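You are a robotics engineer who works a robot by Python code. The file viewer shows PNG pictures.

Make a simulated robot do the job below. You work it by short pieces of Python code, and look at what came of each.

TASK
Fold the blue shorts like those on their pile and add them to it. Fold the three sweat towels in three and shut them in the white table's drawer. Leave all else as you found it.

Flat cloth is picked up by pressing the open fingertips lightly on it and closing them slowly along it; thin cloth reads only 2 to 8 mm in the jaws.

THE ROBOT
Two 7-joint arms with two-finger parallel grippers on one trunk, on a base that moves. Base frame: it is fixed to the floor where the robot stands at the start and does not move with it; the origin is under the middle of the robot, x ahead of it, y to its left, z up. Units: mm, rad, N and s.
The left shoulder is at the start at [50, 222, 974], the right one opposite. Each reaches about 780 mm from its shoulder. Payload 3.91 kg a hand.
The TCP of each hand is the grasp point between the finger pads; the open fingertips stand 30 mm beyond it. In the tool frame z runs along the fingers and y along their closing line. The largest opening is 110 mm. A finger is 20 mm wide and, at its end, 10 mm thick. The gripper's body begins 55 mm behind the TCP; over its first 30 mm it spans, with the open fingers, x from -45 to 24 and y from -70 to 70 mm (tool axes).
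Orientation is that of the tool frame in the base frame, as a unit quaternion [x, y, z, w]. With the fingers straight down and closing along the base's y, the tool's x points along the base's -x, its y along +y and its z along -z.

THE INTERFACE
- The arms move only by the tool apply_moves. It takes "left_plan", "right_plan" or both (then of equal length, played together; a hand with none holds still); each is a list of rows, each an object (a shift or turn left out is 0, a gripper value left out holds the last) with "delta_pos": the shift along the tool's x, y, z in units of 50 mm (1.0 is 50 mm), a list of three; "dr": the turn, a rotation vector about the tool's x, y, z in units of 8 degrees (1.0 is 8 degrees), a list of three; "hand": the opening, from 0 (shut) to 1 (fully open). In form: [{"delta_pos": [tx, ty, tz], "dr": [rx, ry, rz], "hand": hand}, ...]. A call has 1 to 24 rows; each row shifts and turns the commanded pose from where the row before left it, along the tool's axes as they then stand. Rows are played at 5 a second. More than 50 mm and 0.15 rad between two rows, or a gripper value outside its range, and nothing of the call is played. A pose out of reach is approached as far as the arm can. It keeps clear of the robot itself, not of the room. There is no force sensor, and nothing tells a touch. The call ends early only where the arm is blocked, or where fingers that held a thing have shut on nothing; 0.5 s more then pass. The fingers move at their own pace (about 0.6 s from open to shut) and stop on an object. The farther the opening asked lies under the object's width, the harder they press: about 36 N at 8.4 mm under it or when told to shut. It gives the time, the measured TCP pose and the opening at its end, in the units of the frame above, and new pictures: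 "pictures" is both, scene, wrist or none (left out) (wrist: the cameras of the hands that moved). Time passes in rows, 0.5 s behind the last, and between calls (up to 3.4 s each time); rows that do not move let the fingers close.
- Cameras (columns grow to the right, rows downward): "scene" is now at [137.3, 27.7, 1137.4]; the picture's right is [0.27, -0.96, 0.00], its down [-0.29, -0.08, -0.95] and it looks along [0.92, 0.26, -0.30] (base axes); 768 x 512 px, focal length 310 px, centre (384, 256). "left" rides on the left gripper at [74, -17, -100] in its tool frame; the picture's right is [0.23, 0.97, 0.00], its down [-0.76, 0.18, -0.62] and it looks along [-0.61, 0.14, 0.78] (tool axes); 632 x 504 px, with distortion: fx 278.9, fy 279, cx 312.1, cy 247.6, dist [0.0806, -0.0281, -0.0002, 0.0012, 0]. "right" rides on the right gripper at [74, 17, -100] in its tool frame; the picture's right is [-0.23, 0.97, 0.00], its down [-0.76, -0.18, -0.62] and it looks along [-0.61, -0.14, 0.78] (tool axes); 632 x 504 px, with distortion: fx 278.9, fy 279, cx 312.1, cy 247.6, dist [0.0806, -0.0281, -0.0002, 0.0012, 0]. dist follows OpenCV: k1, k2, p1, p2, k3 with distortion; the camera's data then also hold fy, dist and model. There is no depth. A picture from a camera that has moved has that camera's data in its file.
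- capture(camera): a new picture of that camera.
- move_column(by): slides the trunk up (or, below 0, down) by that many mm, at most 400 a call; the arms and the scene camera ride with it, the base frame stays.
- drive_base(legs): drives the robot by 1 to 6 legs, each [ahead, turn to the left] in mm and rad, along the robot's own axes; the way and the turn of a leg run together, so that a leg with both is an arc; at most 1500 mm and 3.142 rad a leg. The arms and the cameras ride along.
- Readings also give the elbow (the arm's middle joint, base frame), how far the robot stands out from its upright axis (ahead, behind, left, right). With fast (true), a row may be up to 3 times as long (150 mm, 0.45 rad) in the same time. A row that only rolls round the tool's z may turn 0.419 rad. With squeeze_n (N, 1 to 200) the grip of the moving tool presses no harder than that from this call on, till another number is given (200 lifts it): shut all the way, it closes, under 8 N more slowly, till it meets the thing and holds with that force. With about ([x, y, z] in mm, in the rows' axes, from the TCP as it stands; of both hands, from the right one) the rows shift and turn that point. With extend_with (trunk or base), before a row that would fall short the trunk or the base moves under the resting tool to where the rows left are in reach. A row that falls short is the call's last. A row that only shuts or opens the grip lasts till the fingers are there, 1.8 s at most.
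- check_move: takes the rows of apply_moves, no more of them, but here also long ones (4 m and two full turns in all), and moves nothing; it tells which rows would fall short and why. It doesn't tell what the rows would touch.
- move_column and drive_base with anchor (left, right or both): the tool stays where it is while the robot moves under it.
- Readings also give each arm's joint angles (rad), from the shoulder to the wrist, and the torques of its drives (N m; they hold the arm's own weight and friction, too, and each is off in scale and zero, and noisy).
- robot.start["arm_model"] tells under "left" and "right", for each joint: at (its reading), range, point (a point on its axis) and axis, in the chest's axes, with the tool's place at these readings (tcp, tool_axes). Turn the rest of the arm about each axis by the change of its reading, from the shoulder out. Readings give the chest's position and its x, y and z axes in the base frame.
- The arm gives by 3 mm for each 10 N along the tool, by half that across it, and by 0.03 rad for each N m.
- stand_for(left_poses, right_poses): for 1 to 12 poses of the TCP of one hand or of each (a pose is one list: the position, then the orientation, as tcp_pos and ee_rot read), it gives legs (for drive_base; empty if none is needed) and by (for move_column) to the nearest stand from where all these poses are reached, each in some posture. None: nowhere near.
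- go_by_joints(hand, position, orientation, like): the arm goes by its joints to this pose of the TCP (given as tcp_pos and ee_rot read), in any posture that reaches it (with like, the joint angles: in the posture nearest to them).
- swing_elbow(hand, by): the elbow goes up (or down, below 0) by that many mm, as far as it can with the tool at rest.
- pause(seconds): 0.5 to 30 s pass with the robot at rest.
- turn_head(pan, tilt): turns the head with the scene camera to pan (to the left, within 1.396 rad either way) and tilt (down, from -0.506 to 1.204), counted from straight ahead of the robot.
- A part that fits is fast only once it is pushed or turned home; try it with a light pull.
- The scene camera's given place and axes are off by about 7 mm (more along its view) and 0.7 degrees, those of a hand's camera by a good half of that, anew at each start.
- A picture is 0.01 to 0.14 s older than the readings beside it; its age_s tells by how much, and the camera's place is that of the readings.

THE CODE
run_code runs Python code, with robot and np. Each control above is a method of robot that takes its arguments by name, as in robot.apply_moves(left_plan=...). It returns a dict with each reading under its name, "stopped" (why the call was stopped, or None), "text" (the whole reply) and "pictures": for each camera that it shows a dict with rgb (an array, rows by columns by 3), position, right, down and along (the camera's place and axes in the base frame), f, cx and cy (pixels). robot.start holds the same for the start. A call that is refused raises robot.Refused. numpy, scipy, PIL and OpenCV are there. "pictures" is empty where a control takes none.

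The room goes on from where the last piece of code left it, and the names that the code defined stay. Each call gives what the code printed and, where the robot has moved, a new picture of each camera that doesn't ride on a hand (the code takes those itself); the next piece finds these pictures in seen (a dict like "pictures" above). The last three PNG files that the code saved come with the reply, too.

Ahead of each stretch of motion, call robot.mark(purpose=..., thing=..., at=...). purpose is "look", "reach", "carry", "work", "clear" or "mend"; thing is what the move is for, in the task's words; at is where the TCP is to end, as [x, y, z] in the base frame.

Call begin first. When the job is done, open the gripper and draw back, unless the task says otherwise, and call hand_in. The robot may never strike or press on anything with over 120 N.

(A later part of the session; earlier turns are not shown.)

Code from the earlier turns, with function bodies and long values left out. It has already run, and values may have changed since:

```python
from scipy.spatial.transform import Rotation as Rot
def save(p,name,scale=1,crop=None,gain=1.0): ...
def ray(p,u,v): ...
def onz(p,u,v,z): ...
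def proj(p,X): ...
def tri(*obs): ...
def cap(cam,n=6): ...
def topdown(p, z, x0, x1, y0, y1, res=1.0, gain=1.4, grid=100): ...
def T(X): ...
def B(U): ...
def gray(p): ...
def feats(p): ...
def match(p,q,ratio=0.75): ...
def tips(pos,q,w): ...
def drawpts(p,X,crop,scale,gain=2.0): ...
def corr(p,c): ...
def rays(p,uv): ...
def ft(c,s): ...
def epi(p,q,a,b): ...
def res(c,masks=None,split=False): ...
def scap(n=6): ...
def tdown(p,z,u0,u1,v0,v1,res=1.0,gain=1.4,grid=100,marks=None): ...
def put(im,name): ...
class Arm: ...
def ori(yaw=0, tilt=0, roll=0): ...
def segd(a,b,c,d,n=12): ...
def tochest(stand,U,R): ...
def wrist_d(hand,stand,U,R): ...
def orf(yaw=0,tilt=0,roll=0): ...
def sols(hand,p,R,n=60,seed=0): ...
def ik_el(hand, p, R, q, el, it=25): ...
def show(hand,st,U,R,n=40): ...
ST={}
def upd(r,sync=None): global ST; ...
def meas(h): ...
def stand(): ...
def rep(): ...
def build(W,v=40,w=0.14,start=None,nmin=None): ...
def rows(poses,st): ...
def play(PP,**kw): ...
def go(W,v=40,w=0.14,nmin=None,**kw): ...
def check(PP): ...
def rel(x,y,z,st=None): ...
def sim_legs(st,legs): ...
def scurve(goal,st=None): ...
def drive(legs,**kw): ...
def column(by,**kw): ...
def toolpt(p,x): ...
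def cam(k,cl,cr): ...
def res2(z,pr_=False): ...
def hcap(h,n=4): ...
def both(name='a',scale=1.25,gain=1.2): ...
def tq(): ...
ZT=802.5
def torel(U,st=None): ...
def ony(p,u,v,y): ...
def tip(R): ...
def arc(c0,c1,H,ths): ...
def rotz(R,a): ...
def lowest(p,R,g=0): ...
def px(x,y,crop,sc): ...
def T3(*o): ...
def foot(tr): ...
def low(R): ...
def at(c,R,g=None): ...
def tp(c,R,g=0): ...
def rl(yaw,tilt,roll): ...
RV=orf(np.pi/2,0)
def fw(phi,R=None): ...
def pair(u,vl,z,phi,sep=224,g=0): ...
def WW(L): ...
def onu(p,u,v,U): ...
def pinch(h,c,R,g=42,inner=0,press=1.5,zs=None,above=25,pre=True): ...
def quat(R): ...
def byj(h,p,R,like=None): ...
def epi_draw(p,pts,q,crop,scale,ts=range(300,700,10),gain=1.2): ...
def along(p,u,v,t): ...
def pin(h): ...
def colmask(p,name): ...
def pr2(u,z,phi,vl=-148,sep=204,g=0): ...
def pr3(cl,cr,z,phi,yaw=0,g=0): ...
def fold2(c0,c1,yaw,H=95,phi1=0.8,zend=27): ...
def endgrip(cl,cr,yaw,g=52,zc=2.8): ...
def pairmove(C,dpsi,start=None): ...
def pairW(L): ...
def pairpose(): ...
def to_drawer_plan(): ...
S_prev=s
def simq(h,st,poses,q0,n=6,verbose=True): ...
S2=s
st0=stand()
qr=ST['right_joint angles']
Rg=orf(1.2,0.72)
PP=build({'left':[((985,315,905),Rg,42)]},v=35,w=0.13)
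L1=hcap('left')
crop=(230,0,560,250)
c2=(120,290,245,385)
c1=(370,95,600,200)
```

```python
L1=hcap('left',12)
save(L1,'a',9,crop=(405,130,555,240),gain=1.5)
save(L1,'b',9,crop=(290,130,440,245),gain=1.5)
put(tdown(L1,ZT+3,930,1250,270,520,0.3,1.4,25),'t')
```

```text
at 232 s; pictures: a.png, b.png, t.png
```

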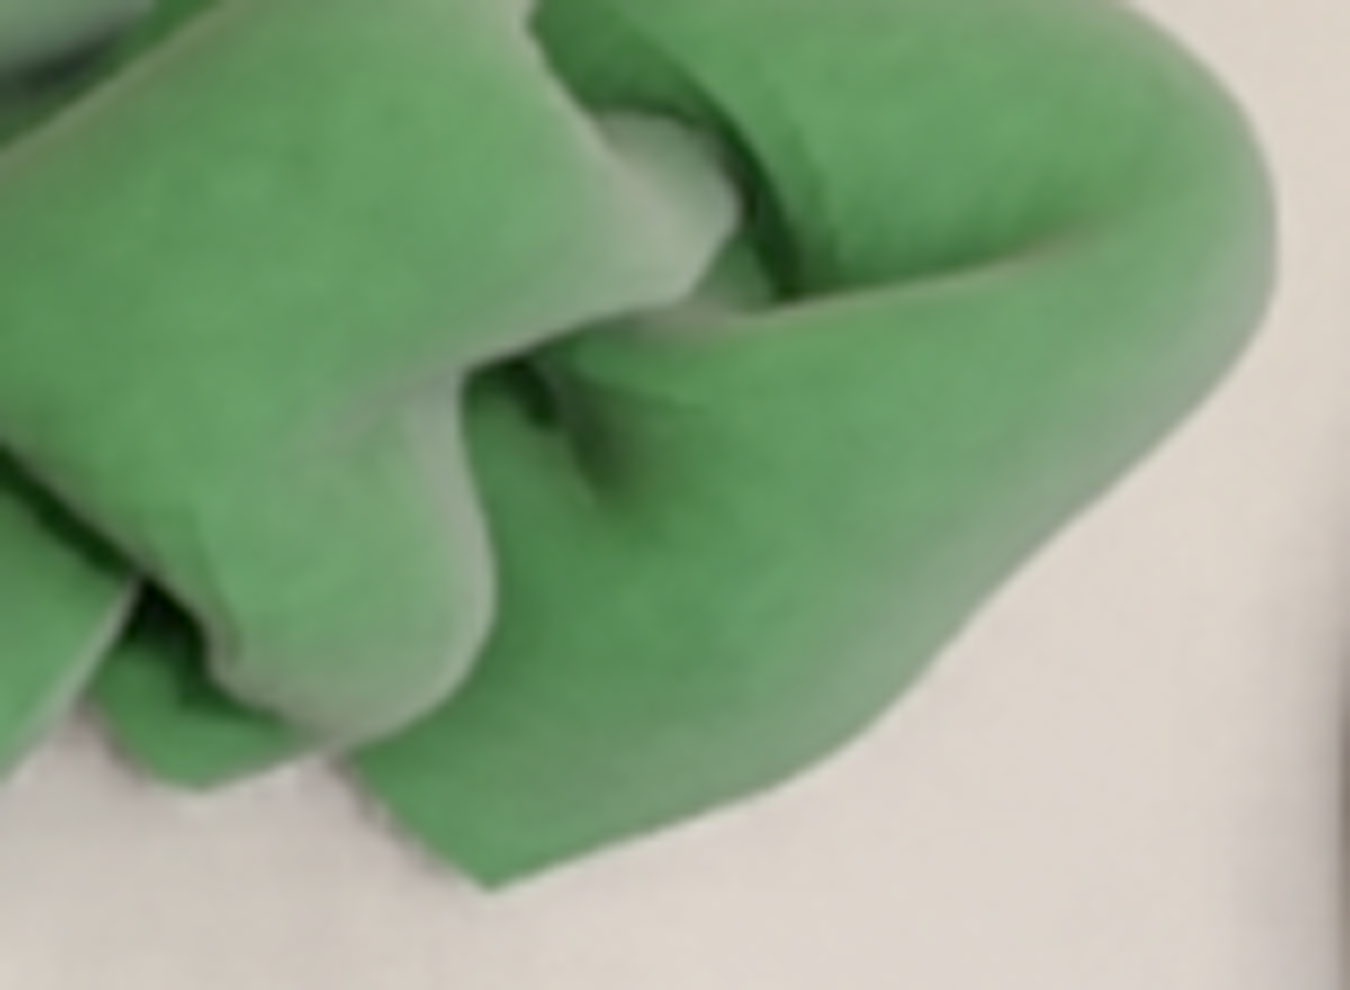

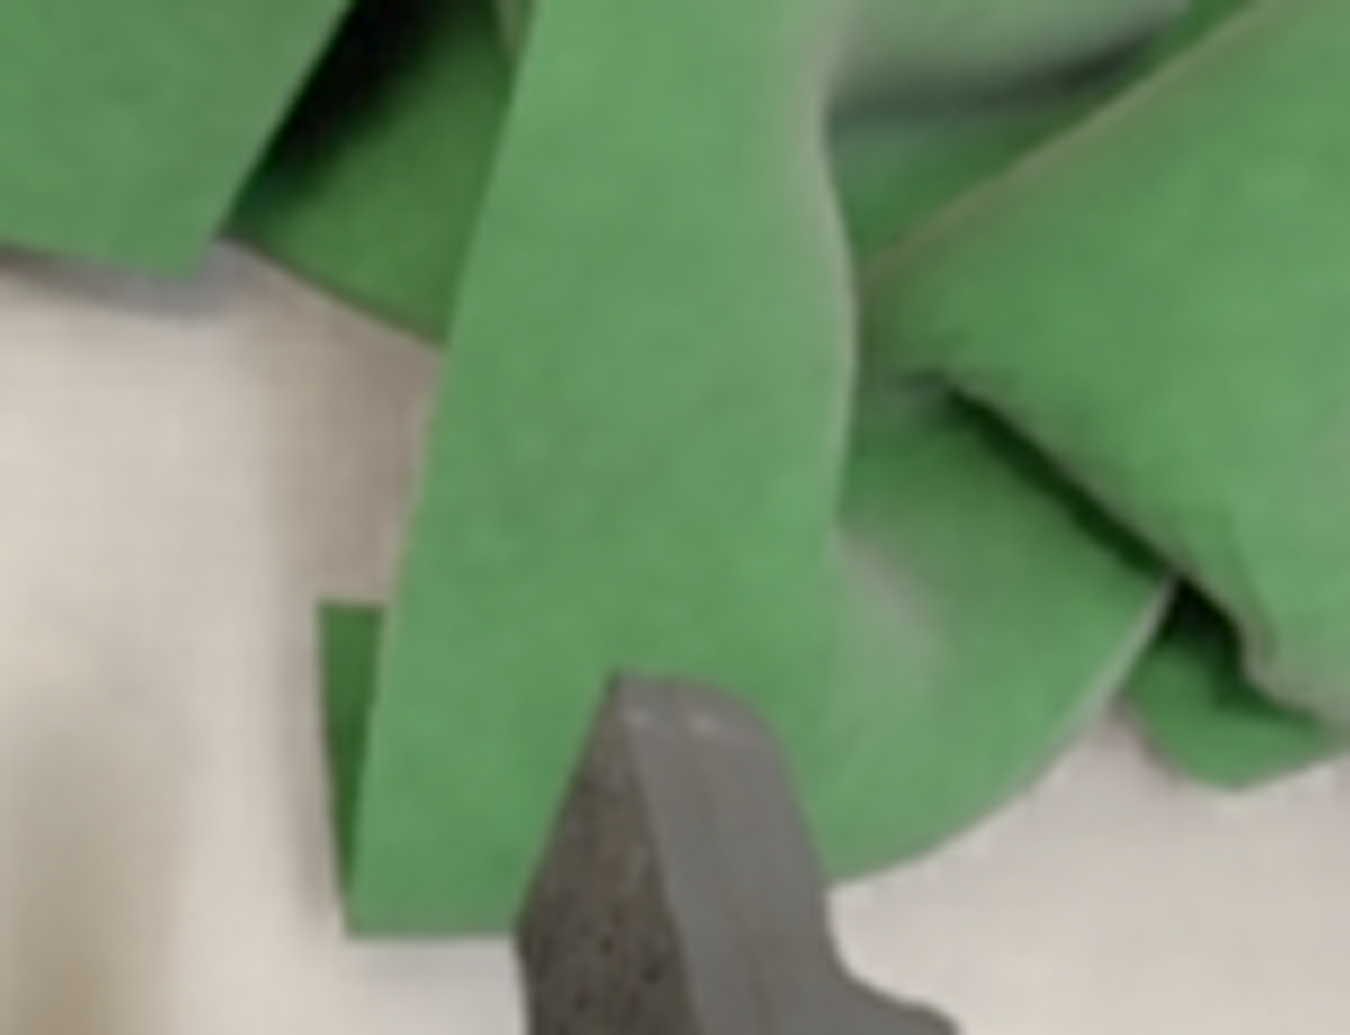

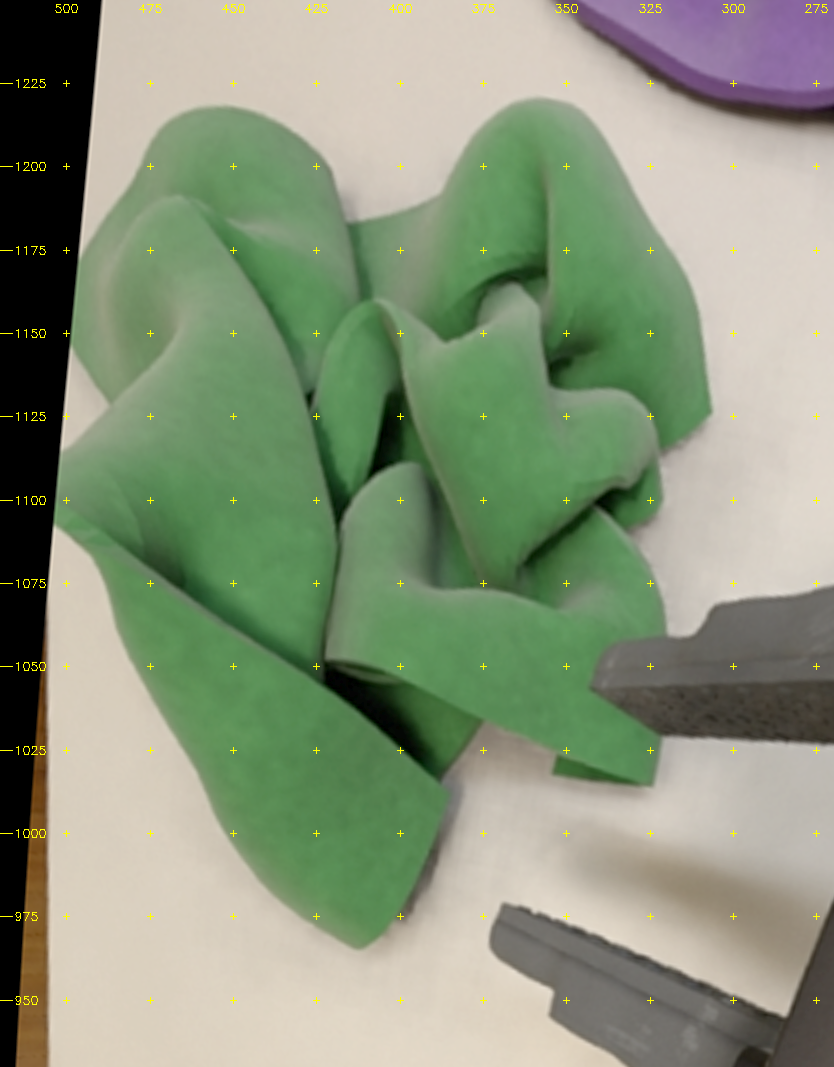

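```python
A_=np.array([1011,383,813.5]);e1=np.array([-45,27,-2.]);e1/=np.linalg.norm(e1);e2=np.array([27,36,89.]);e2/=np.linalg.norm(e2)
Rg=orf(1.8,0.7);f_=Rg[:,2];yl=np.array([np.cos(1.8+np.pi/2),np.sin(1.8+np.pi/2),0])
E=A_+27*e2;g=48
tipc=E-8*yl+22*f_+g/2*yl;print(tipc,(tipc-A_)@e1,(tipc-A_)@e2)
tcp=tipc-30*f_
print(wrist_d('left',stand(),tcp,Rg)[0],lowest(tcp,Rg,g))
check(build({'left':[(tcp-55*f_,Rg,g),(tcp,Rg,g)]},v=20,w=0.12))
PP=build({'left':[(tcp-55*f_,Rg,g)]},v=20,w=0.12)
robot.mark(purpose='reach',thing='green sweat towel',at=B(tcp).tolist())
play(PP);rep()
L2=hcap('left',8)
def fingerpts(tcp,R,g): return np.array([B(tcp+R@[sx*10,sy*(g/2+t),30]) for sy in(-1,1) for sx in(-1,1) for t in(0,10)])
put(drawpts(L2,np.vstack([fingerpts(tcp,Rg,g),[B(A_+e2*k) for k in(0,20,40,60)]]),(120,0,560,330),3,1.4),'a')
```

```text
[999.51 402.91 820.77] 19.80810360132404 10.563591533285203
557.2592325783208 (np.float64(814.3), np.float64(856.8), np.float64(948.0))
8 rows: every row is in reach
t 233.4 stopped None stand [ 554.99 -246.55    0.01 1197.2 ]
  left [1012.1  349.6  886. ] err [ 0.2 -0.   0.2] rot err 0.003 grip 48.3 q [ 1.26  0.97 -1.66  0.98  0.93 -1.42 -1.15] el [ 774.  211. 1139.]
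  right [ 899.6 -132.6  912.4] err [ 0.1 -0.3  0.1] rot err 0.000 grip 42.3 q [ 1.34 -0.05 -1.67  1.61 -1.92  1.44  2.69] el [ 893. -433. 1127.]
at 233 s; pictures: scene, a.png
```

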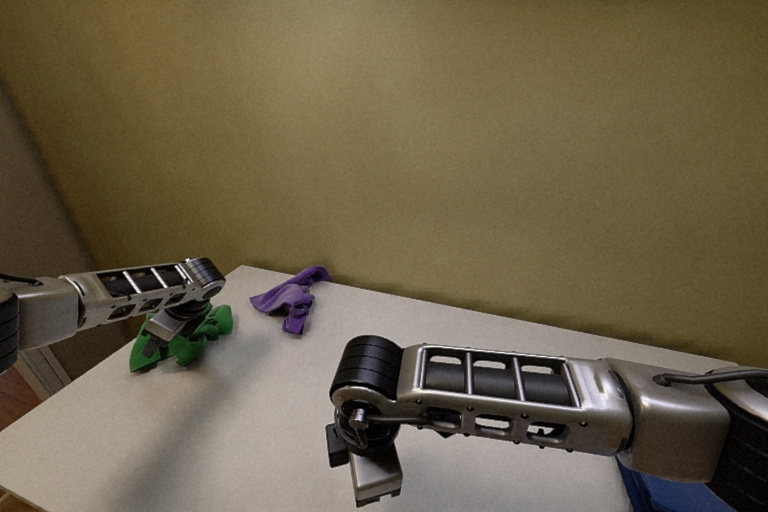

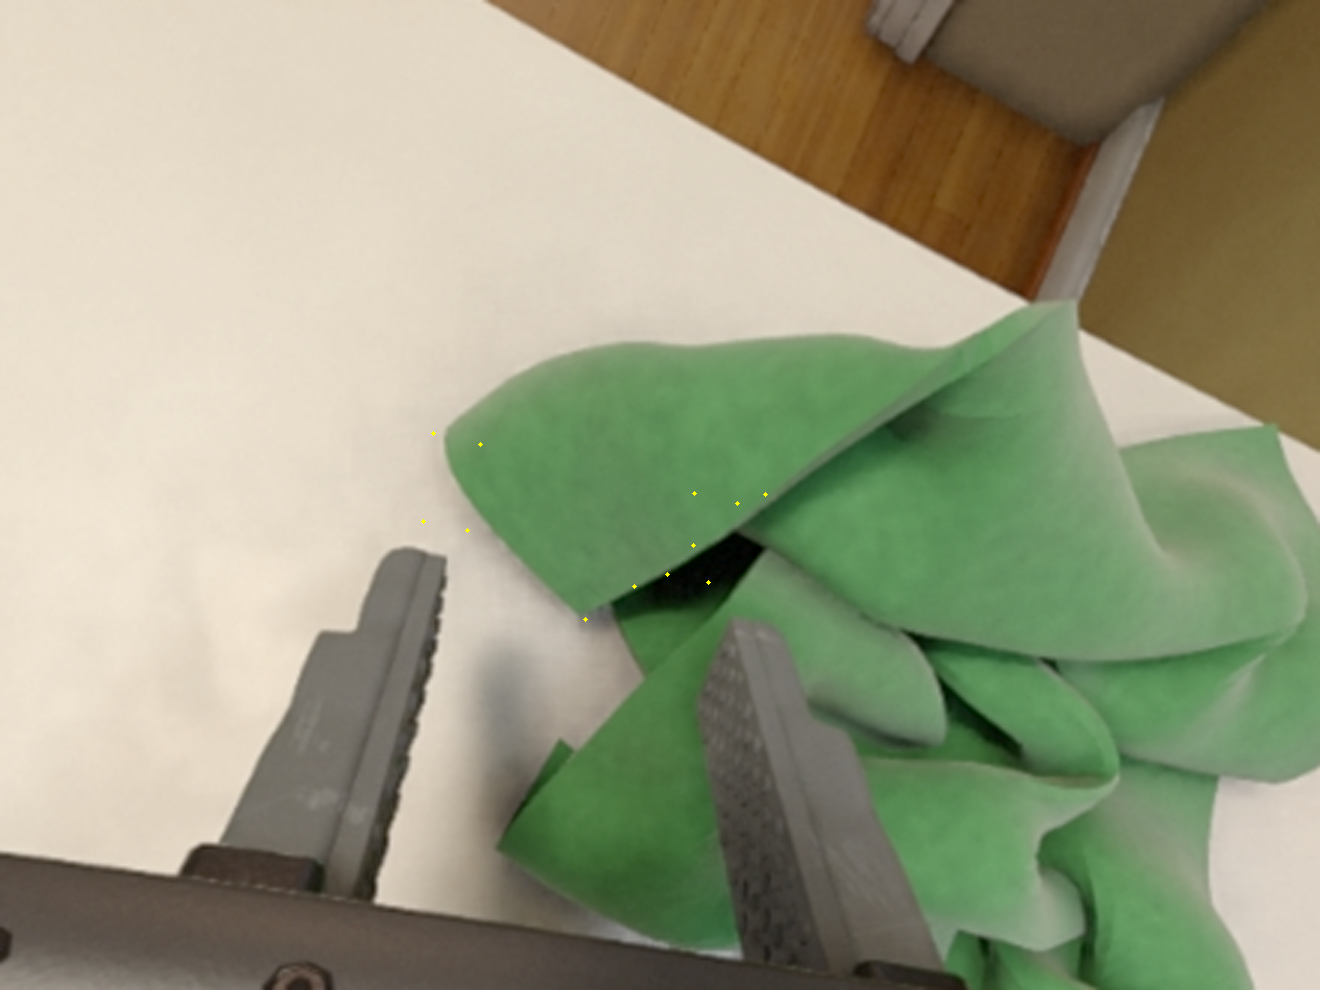

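```python
c3=(120,0,560,330);c4=(230,0,560,250)
def inter(p,pt,q,poly):
    best=None
    for a,b in zip(poly[:-1],poly[1:]):
        for t in np.linspace(0,1,30):
            x=np.array(a)*(1-t)+np.array(b)*t;X,e=tri((p,*pt),(q,*x))
            if best is None or e[0]<best[1]: best=(T(X).round(1),round(e[0],2))
    return best
print('A',T3((L2,*px(582,615,c3,3)),(L1,*px(326,640,c4,4)),(S2,*px(327,548,c2,8))))
print('tipB',T3((L2,*px(768,549,c3,3)),(L1,*px(478,430,c4,4)),(S2,*px(333,372,c2,8))))
polyS=[px(327,548,c2,8),px(305,430,c2,8),px(280,360,c2,8),px(245,280,c2,8)]
for pt in[(640,584),(700,552),(760,514),(830,460)]:
    X,e=inter(L2,px(*pt,c3,3),S2,polyS);print(pt,X,e,'tool',(Rg.T@(X-tcp)).round(1))
for X in(A_,[1038,402,846],[1030,375,832],[966,410,811]): print(X,(Rg.T@(np.array(X)-tcp)).round(1))
print(Rg[:,1])
```

```text
A (array([1010.3,  382.9,  814.8]), array([0.7, 0.6, 0.1]))
tipB (array([1038.2,  403.6,  844.9]), array([1.6, 1.1, 2.3]))
(640, 584) [1019.4  395.7  815.2] 0.03 tool [-12.4  17.7  26.8]
(700, 552) [1027.8  405.2  825.4] 0.01 tool [-0.2 28.1 23.8]
(760, 514) [1035.7  416.1  831.9] 0.01 tool [10.7 38.2 24.5]
(830, 460) [1049.6  441.6  817. ] 0.0 tool [17.7 57.6 49.8]
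[1011.   383.   813.5] [-21.5   6.7  21.4]
[1038, 402, 846] [ 8.9 37.3  4.5]
[1030, 375, 832] [-18.9  23.4  -0.6]
[966, 410, 811] [  4.8 -31.   46.8]
[0.97 0.23 0.  ]
at 233 s; pictures: none, as the robot has not moved
```

```python
print('peak',T3((L2,*px(1072,300,c3,3)),(S_prev,*px(232,92,c1,6))))
poly1=[px(*q,c4,4) for q in[(326,640),(385,530),(441,430),(485,310),(530,200),(575,100)]]
polyP=[px(*q,c1,6) for q in[(212,362),(220,310),(228,250),(228,180),(230,110)]]
for pt in[(640,584),(700,552),(760,514),(830,460),(920,400)]:
    for q,po in((L1,poly1),(S_prev,polyP)):
        X,e=inter(L2,px(*pt,c3,3),q,po);print(pt,X,e,'tool',(Rg.T@(X-tcp)).round(1))
print([T(p['position']).round() for p in(L1,L2,S2,S_prev)])
```

```text
peak (array([1057.5,  445.8,  883.6]), array([0.9, 0.9]))
(640, 584) [1015.   385.3  851.9] 0.03 tool [ 4.2 11.1 -7.1]
(640, 584) [1012.5  379.5  872.5] 0.01 tool [ 13.6   7.3 -26.2]
(700, 552) [1020.7  390.8  866.3] 0.01 tool [ 16.6  17.9 -15.5]
(700, 552) [1020.6  390.7  866.7] 0.02 tool [ 16.8  17.8 -15.9]
(760, 514) [1028.   401.5  866.2] 0.05 tool [23.3 27.4 -9.8]
(760, 514) [1027.7  401.1  867.1] 0.02 tool [ 23.6  27.  -10.7]
(830, 460) [1031.4  407.6  881.6] 0.05 tool [ 37.1  32.1 -18.3]
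(830, 460) [1032.1  408.8  879.2] 0.03 tool [ 36.4  33.1 -15.8]
(920, 400) [1038.4  417.6  889.4] 0.01 tool [ 48.4  41.2 -19. ]
(920, 400) [1039.8  420.2  885.3] 0.04 tool [ 47.4  43.2 -14.4]
[array([ 965.,  315., 1027.]), array([ 996.,  341., 1008.]), array([ 698., -216., 1335.]), array([ 620., -143., 1292.])]
at 233 s; pictures: none, as the robot has not moved
```

```python
t1=tcp+2.5*Rg[:,1]-3*Rg[:,0]
t2=t1+[-4,5,0]
print(lowest(t2,Rg,g))
go({'left':[(t1-25*f_,Rg,g),(t1-4*f_,Rg,g),(t2,Rg,g)]},v=[16,10,8]);rep()
L3=hcap('left',8);save(L3,'a',3,crop=(120,0,560,330),gain=1.4)
```

```text
(np.float64(812.4), np.float64(854.9), np.float64(946.0))
t 235.0 stopped None stand [ 554.99 -246.55    0.01 1197.2 ]
  left [1002.9  387.2  841.9] err [ 0.1 -0.2  0.1] rot err 0.003 grip 48.3 q [ 1.15  0.9  -1.65  0.73  0.95 -1.24 -1.24] el [ 781.  196. 1114.]
  right [ 899.6 -132.7  912.3] err [ 0.1 -0.4  0. ] rot err 0.003 grip 42.3 q [ 1.34 -0.05 -1.67  1.61 -1.92  1.44  2.69] el [ 893. -433. 1127.]
at 235 s; pictures: scene, a.png
```

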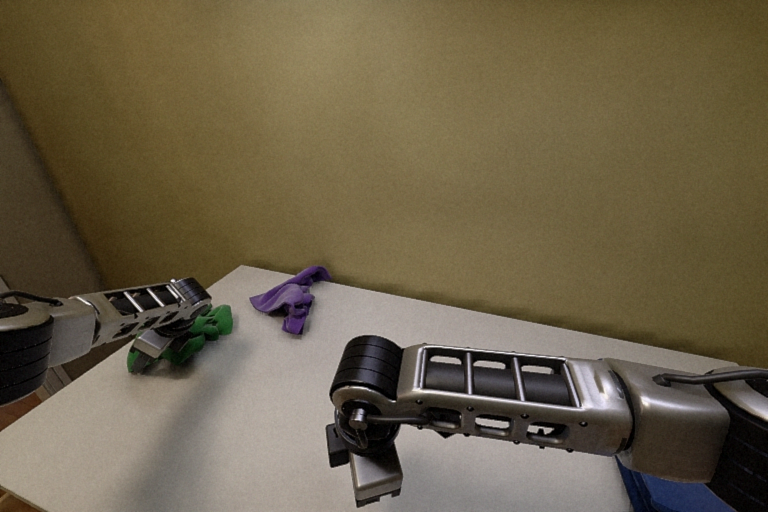

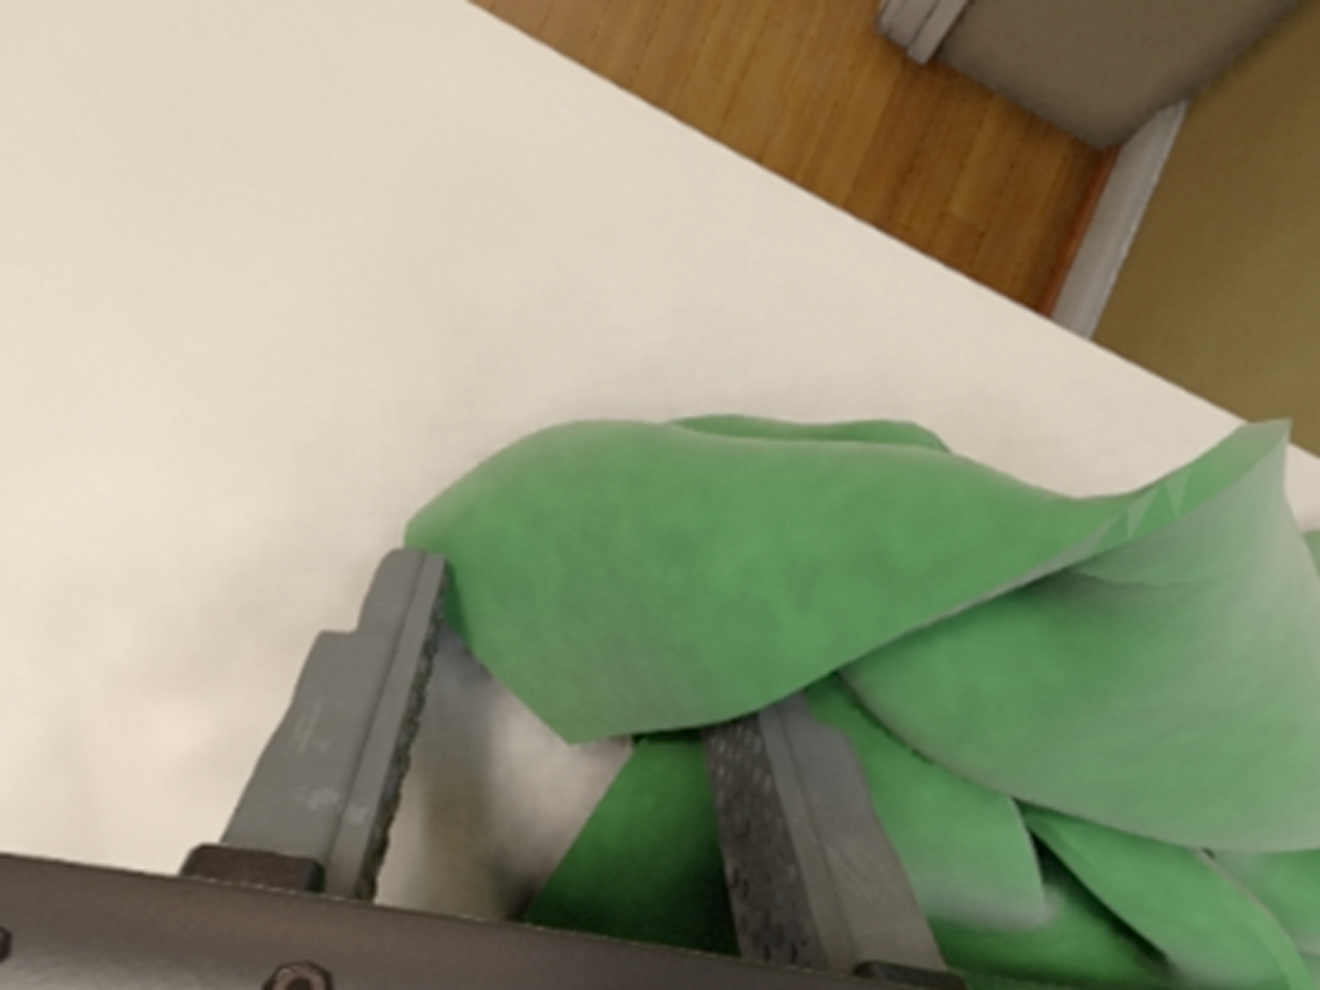

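```python
X_,Y_,Z_=Rg.T
go({'left':[(t2+4*Z_+3*X_+5*Y_,Rg,26),(t2+5*Z_+4*X_+8*Y_,Rg,12),(t2+5*Z_+5*X_+9*Y_,Rg,0),(t2+4*Z_+6*X_+9*Y_,Rg,0)]},v=10,nmin=[3,2,1,2]);rep()
L4=hcap('left',8);save(L4,'a',3,crop=(120,0,560,330),gain=1.4)
```

```text
t 236.9 stopped None stand [ 554.99 -246.55    0.01 1197.2 ]
  left [1009.7  396.5  842.5] err [-0.3  0.  -0.1] rot err 0.003 grip 3.6 q [ 1.15  0.84 -1.63  0.6   0.97 -1.2  -1.31] el [ 793.  185. 1109.]
  right [ 899.6 -132.7  912.3] err [ 0.1 -0.4  0. ] rot err 0.003 grip 42.3 q [ 1.34 -0.05 -1.67  1.61 -1.92  1.44  2.69] el [ 893. -433. 1127.]
at 237 s; pictures: scene, a.png
```

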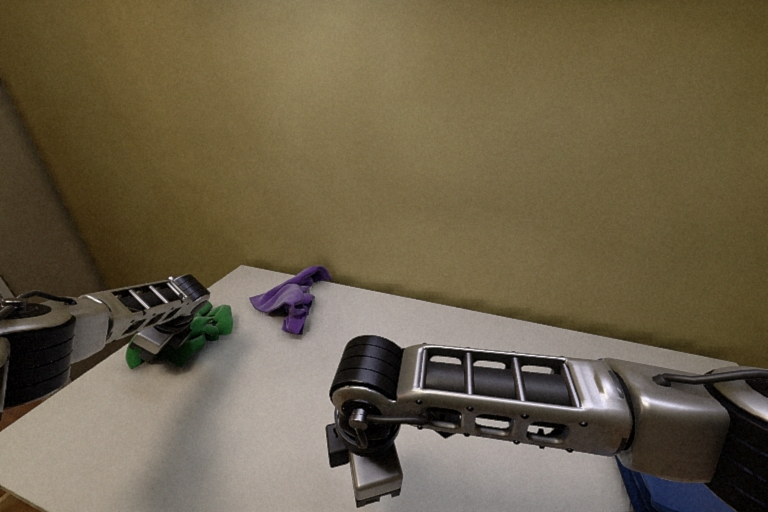

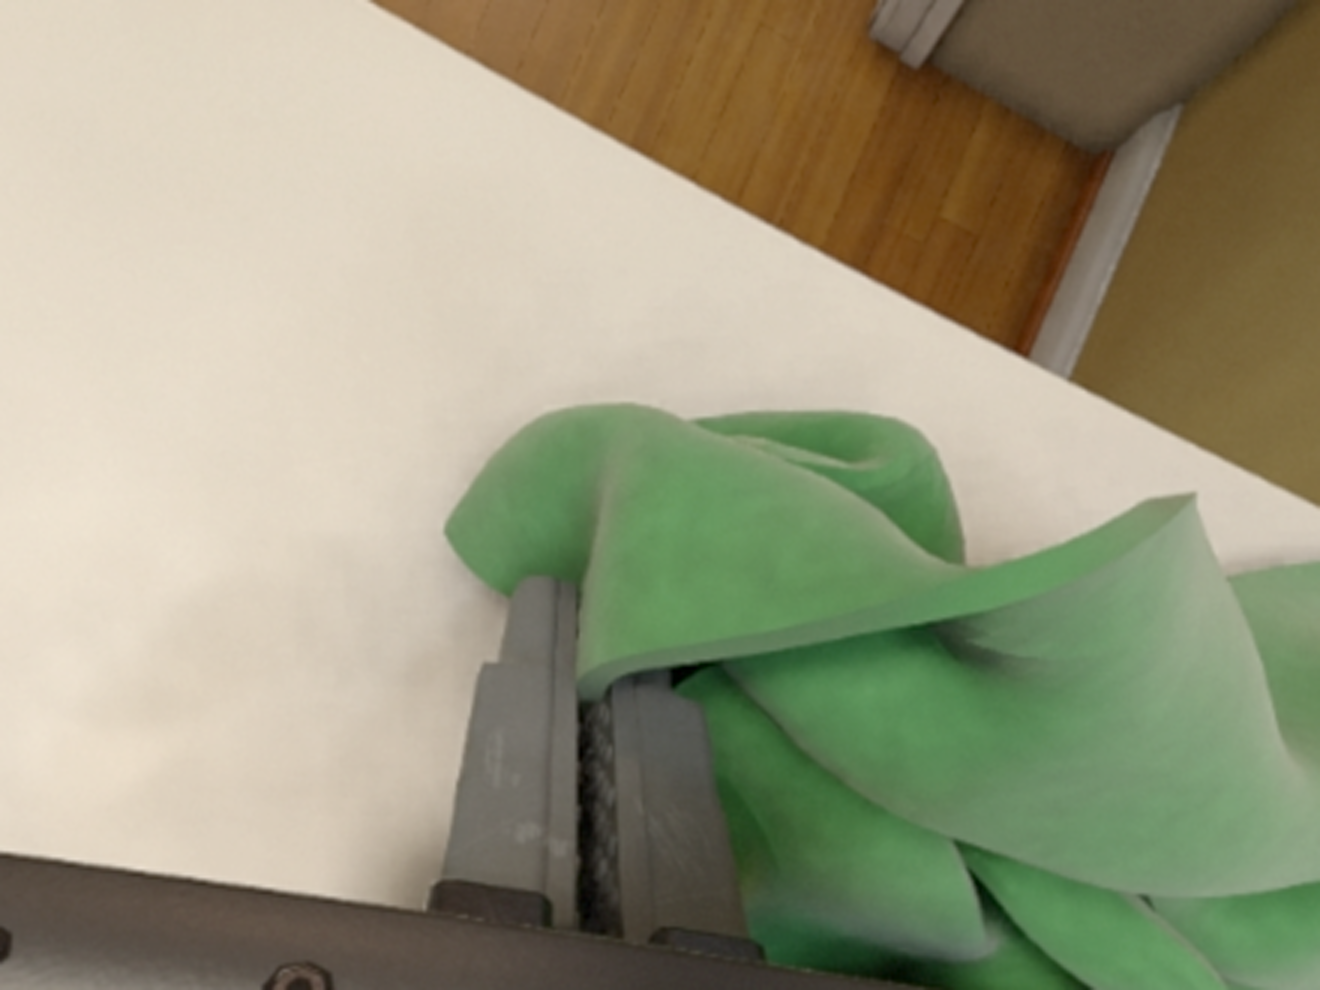

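```python
def sidegrip(psi,th,sg=1):
    return Rot.from_euler('y',-(psi+np.pi/2)).as_matrix()@Rot.from_euler('x',-th*sg).as_matrix()@ori(0,0)
st0=stand();ql=ST['left_joint angles']
P_=lambda c,R:tp(c,R)[:2]
LW=[P_((1000,390,900),ori(-1.34,-0.6)),P_((990,330,1080),ori(-1.3,-0.1)),P_((1010,150,1260),ori(-1.25,0.6)),P_((1080,-130,1330),ori(-1.2,1.15))]
LW2=[P_((1150,-125,1310),sidegrip(-0.2,1.0)),P_((1150,-125,ZT+425),sidegrip(-0.2,1.0)),P_((1000,-125,ZT+280),sidegrip(-0.3,1.0)),P_((840,-125,ZT+112),sidegrip(-0.6,0.9)),P_((900,-125,ZT+90),sidegrip(-1.1,0.8)),P_((1000,-125,ZT+23),sidegrip(-1.45,0.7))]
o=simq('left',st0,LW+LW2,ql)
for p,R in LW2: print(lowest(p,R))
```

```text
left [1004.  375.  923.] q [ 1.32  1.09 -1.59  1.03  1.   -1.43 -1.28] err 0.001 el [201. 476. -40.] wd 530
  left [ 991.  327. 1108.] q [ 1.68  1.2  -1.35  1.07  1.34 -1.88 -1.48] err 0.000 el [175. 493.  17.] wd 524
  left [1005.  165. 1283.] q [ 2.12  1.09 -1.51  1.04  2.13 -1.92 -1.02] err 0.000 el [183. 477.  82.] wd 528
  left [1071. -106. 1341.] q [ 1.96  0.86 -1.4   1.43  2.37 -1.06 -0.57] err 0.000 el [242. 435.  82.] wd 468
  left [1135. -101. 1313.] q [ 1.74  0.89 -1.37  1.48  2.42 -0.6  -0.55] err 0.000 el [249. 441.  38.] wd 460
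  left [1135. -101. 1231.] q [ 1.53  0.94 -1.33  1.57  2.46 -0.5  -0.72] err 0.001 el [241. 451.  -4.] wd 442
  left [ 986. -101. 1087.] q [ 1.    1.32 -1.24  2.18  2.57 -0.18 -1.01] err 0.001 el [132. 505. -45.] wd 306
  left [ 826. -103.  924.] q [-0.51  1.28 -0.42  2.39  2.65 -0.01 -1.52] err 0.001 el [ 21. 505. -89.] wd 251
  left [ 891. -105.  910.] q [ 1.74  1.11 -2.52  2.24  2.81  0.08 -0.73] err 0.014 el [193. 484.   8.] wd 292
  left [ 997. -107.  847.] q [ 1.64  0.7  -2.42  1.63  2.81 -0.36 -0.24] err 0.011 el [287. 403.   2.] wd 431
(np.float64(1298.3), np.float64(1283.7), np.float64(1213.1))
(np.float64(1215.8), np.float64(1201.2), np.float64(1130.6))
(np.float64(1070.1), np.float64(1055.4), np.float64(991.1))
(np.float64(901.1), np.float64(892.9), np.float64(851.6))
(np.float64(880.3), np.float64(888.4), np.float64(892.6))
(np.float64(816.4), np.float64(840.9), np.float64(876.9))
at 237 s; pictures: none, as the robot has not moved
```

```python
show('right',st0,(1020,-400,1110),orf(1.1,1.45))
LW=[tp((1003,395,880),ori(-1.34,-0.6)),tp((995,330,1060),ori(-1.25,0.0)),tp((1010,150,1250),ori(-1.15,0.75)),tp((1080,-130,1335),ori(-1.1,1.05))]
PP=build({'left':LW},v=[18,32,36,30],w=0.12);r=check(PP)
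for th in(0.3,0.5,0.7):
    print(th);simq('left',st0,[P_((1150,-125,1310),sidegrip(-0.5,th)),P_((1150,-125,ZT+425),sidegrip(-0.5,th)),P_((1000,-125,ZT+280),sidegrip(-0.8,th)),P_((840,-125,ZT+112),sidegrip(-1.2,th)),P_((900,-125,ZT+90),sidegrip(-1.45,th)),P_((1000,-125,ZT+23),sidegrip(-1.55,th))],o[3])
```

```text
[ 0.35  0.29  0.17  2.01  1.47 -1.37  2.45] el [ 166. -310. -260.] wr [ 377. -324.  -64.]
   [ 0.36  0.8  -0.19  2.01  1.82 -0.84  2.41] el [ 141. -434. -189.] wr [ 377. -324.  -64.]
   [ 1.08  1.26 -1.23  2.01  2.76 -0.37  1.73] el [ 149. -500.  -45.] wr [ 377. -324.  -64.]
   [-1.08  1.97  0.76  2.01 -2.47 -0.43  0.83] el [ 170. -491.   47.] wr [ 377. -324.  -64.]
   [ 2.16 -0.31  2.51  2.01 -1.06 -1.96  0.54] el [ 298. -142.  145.] wr [ 377. -324.  -64.]
   [ 0.46 -0.07  0.41  2.01 -1.91  1.74 -0.77] el [ 197. -210. -259.] wr [ 377. -324.  -64.]
   [ 0.45  1.   -0.41  2.01 -1.11  0.63 -0.84] el [ 140. -469. -142.] wr [ 377. -324.  -64.]
   [ 0.7   1.18 -0.76  2.01 -0.78  0.46 -1.08] el [ 143. -491.  -88.] wr [ 377. -324.  -64.]
   [ 1.95  1.21 -2.25  2.01  0.54  0.4  -2.2 ] el [ 166. -495.   33.] wr [ 377. -324.  -64.]
   [-0.89  2.09  0.49  2.01  0.96  0.54 -2.53] el [ 182. -476.   84.] wr [ 377. -324.  -64.]
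   [-0.73  2.42  0.12  2.01  1.35  0.87 -2.76] el [ 214. -417.  155.] wr [ 377. -324.  -64.]
27 rows: every row is in reach
0.3
  left [1127. -117. 1323.] q [ 2.36  0.69 -1.94  1.67  1.46 -0.8   0.98] err 0.000 el [225. 397. 167.] wd 423
  left [1127. -117. 1240.] q [ 2.26  0.74 -2.02  1.83  1.16 -0.71  1.24] err 0.000 el [234. 409. 141.] wd 388
  left [ 981. -117. 1102.] q [ 2.2   0.92 -2.11  2.37  1.01 -0.9   1.58] err 0.000 el [212. 449. 105.] wd 256
  left [ 830. -117.  939.] q [ 1.24  1.   -1.71  2.46  0.83 -1.14  1.52] err 0.139 el [218. 461. -61.] wd 233
  left [ 897. -117.  919.] q [ 1.18  0.96 -1.52  2.24  1.2  -1.18  1.27] err 0.088 el [224. 454. -71.] wd 291
  left [ 999. -117.  852.] q [ 1.14  0.72 -1.53  1.65  1.4  -1.11  0.9 ] err 0.000 el [267. 403. -98.] wd 427
0.5
  left [1128. -112. 1322.] q [ 2.27  0.78 -1.86  1.63  1.68 -0.67  0.68] err 0.000 el [226. 418. 141.] wd 430
  left [1128. -112. 1239.] q [ 2.19  0.84 -1.97  1.79  1.4  -0.52  0.91] err 0.000 el [228. 431. 117.] wd 398
  left [ 983. -112. 1100.] q [ 2.11  1.09 -2.08  2.34  1.09 -0.67  1.32] err 0.000 el [186. 478.  70.] wd 264
  left [ 831. -112.  937.] q [ 1.27  1.21 -1.82  2.46  0.87 -0.75  1.32] err 0.107 el [165. 494. -41.] wd 233
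  left [ 897. -112.  917.] q [ 1.29  1.08 -1.7   2.22  1.34 -0.85  1.09] err 0.060 el [200. 476. -47.] wd 297
  left [ 999. -112.  850.] q [ 1.21  0.79 -1.67  1.62  1.68 -0.86  0.68] err 0.000 el [258. 421. -80.] wd 432
0.7
  left [1131. -107. 1320.] q [ 2.12  0.84 -1.72  1.55  1.99 -0.65  0.28] err 0.000 el [234. 430. 109.] wd 446
  left [1131. -107. 1238.] q [ 2.02  0.91 -1.82  1.7   1.86 -0.45  0.33] err 0.000 el [231. 444.  82.] wd 417
  left [ 985. -107. 1098.] q [ 2.05  1.19 -2.09  2.27  1.39 -0.44  0.91] err 0.000 el [166. 493.  49.] wd 283
  left [ 832. -107.  934.] q [ 1.52  1.33 -2.18  2.46  0.93 -0.4   1.16] err 0.035 el [136. 508. -15.] wd 233
  left [ 897. -107.  914.] q [ 1.64  1.1  -2.19  2.16  1.73 -0.45  0.72] err 0.001 el [200. 480.  -2.] wd 312
  left [1000. -107.  847.] q [ 1.35  0.81 -1.95  1.56  2.21 -0.64  0.24] err 0.000 el [261. 426. -55.] wd 445
at 237 s; pictures: scene
```

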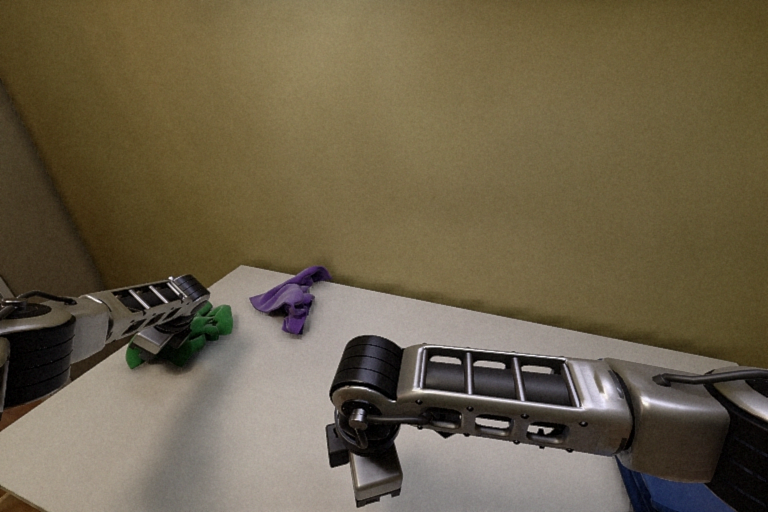

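```python
robot.mark(purpose='reach',thing='green sweat towel',at=B([1010,-410,1110]).tolist())
byj('right',(1010,-410,1110),orf(1.1,1.45),like=[0.4,0.8,-0.2,2.01,-1.3,0.85,-0.75])
PP=build({'left':LW},v=[18,32,36,30],w=0.12)
robot.mark(purpose='carry',thing='green sweat towel',at=B(LW[-1][0]).tolist())
play(PP);rep()
s=scap(4);save(s,'s',1.6,gain=1.3);a,b=both('a')
```

```text
t 241.7 stopped None stand [ 554.99 -246.55    0.01 1198.6 ]
  left [1010.   396.2  842.8] err [ 0.  -0.2  0.2] rot err 0.003 grip 3.6 q [ 1.15  0.84 -1.63  0.59  0.97 -1.2  -1.31] el [ 793.  184. 1109.]
  right [1010.3 -410.2 1110. ] err [0. 0. 0.] rot err 0.000 grip 42.3 q [ 0.62  1.21 -0.7   2.03 -0.74  0.47 -1.11] el [ 689. -743. 1112.]
t 248.2 stopped None stand [ 554.99 -246.55    0.01 1198.2 ]
  left [1070.2 -108.5 1350.2] err [ 1.2 -0.2  1.3] rot err 0.002 grip 3.6 q [ 1.8   0.76 -1.04  1.42  2.   -1.26 -0.3 ] el [ 819.  169. 1259.]
  right [1010.1 -409.8 1110.2] err [-0.1  0.4  0.2] rot err 0.000 grip 42.3 q [ 0.63  1.21 -0.7   2.03 -0.74  0.47 -1.11] el [ 689. -743. 1112.]
at 251 s; pictures: scene, s.png, a.png
```

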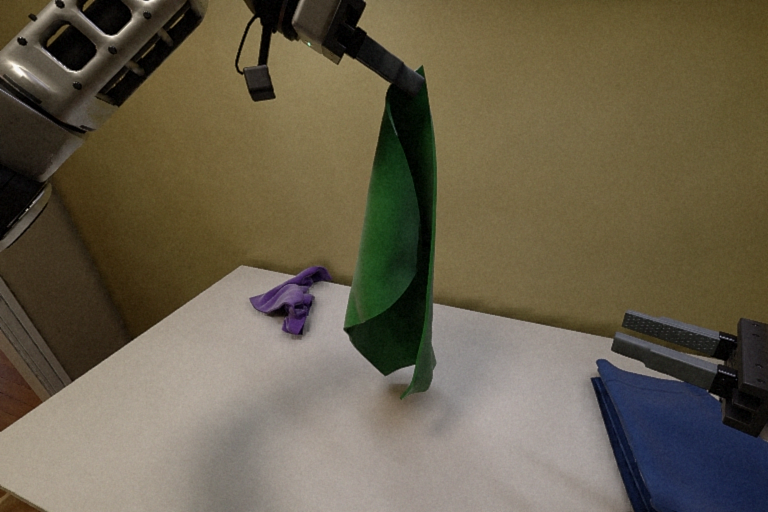

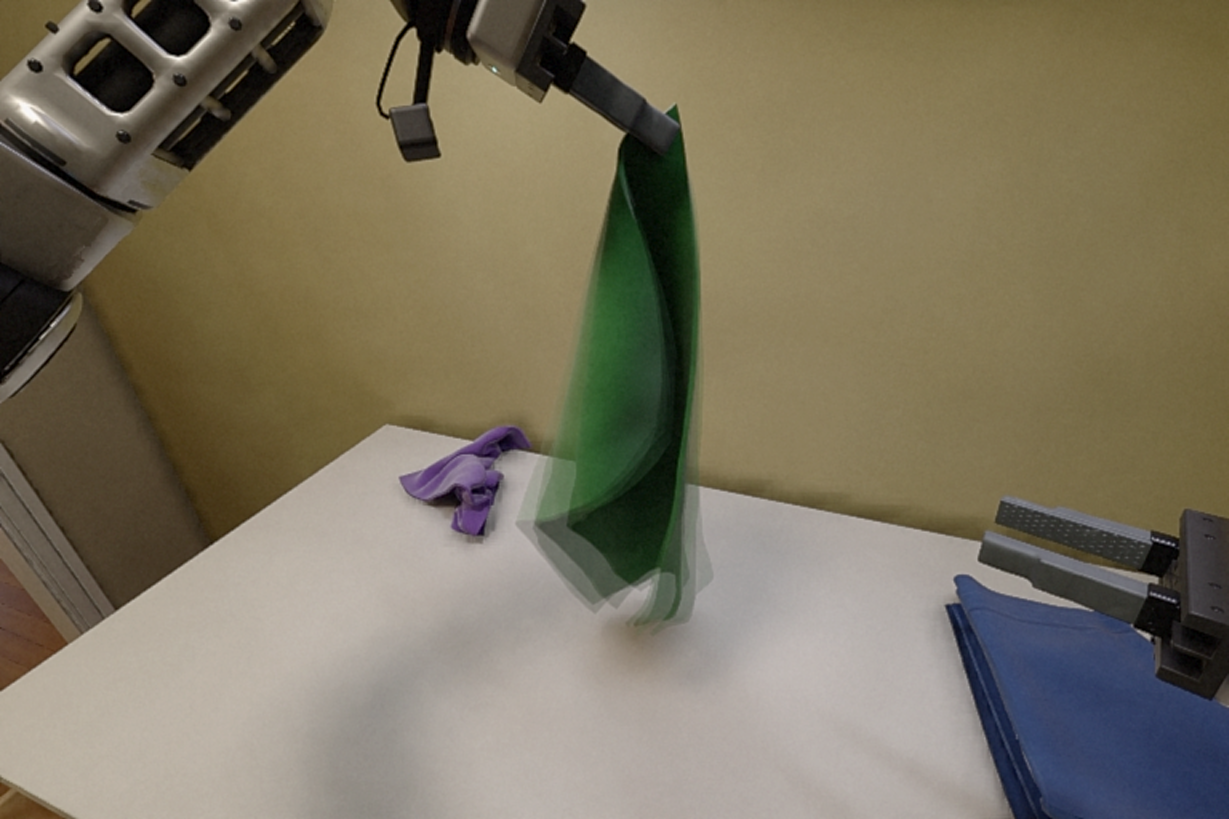

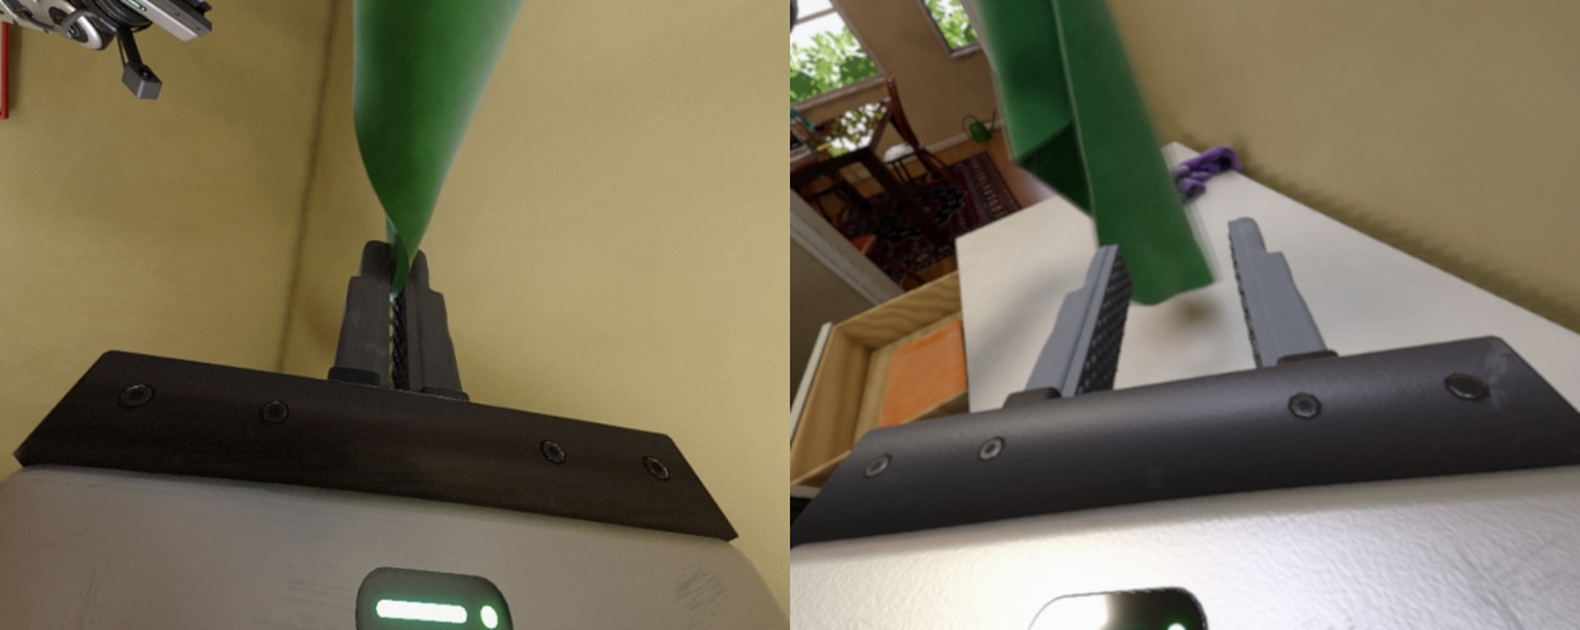

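```python
s=scap(3);R1=hcap('right',3);La=hcap('left',2)
save(s,'s',3,crop=(290,50,500,420),gain=1.9);save(R1,'a',3,crop=(100,0,420,300),gain=1.7);save(La,'b',2,gain=1.6)
```

```text
at 256 s; pictures: s.png, a.png, b.png
```

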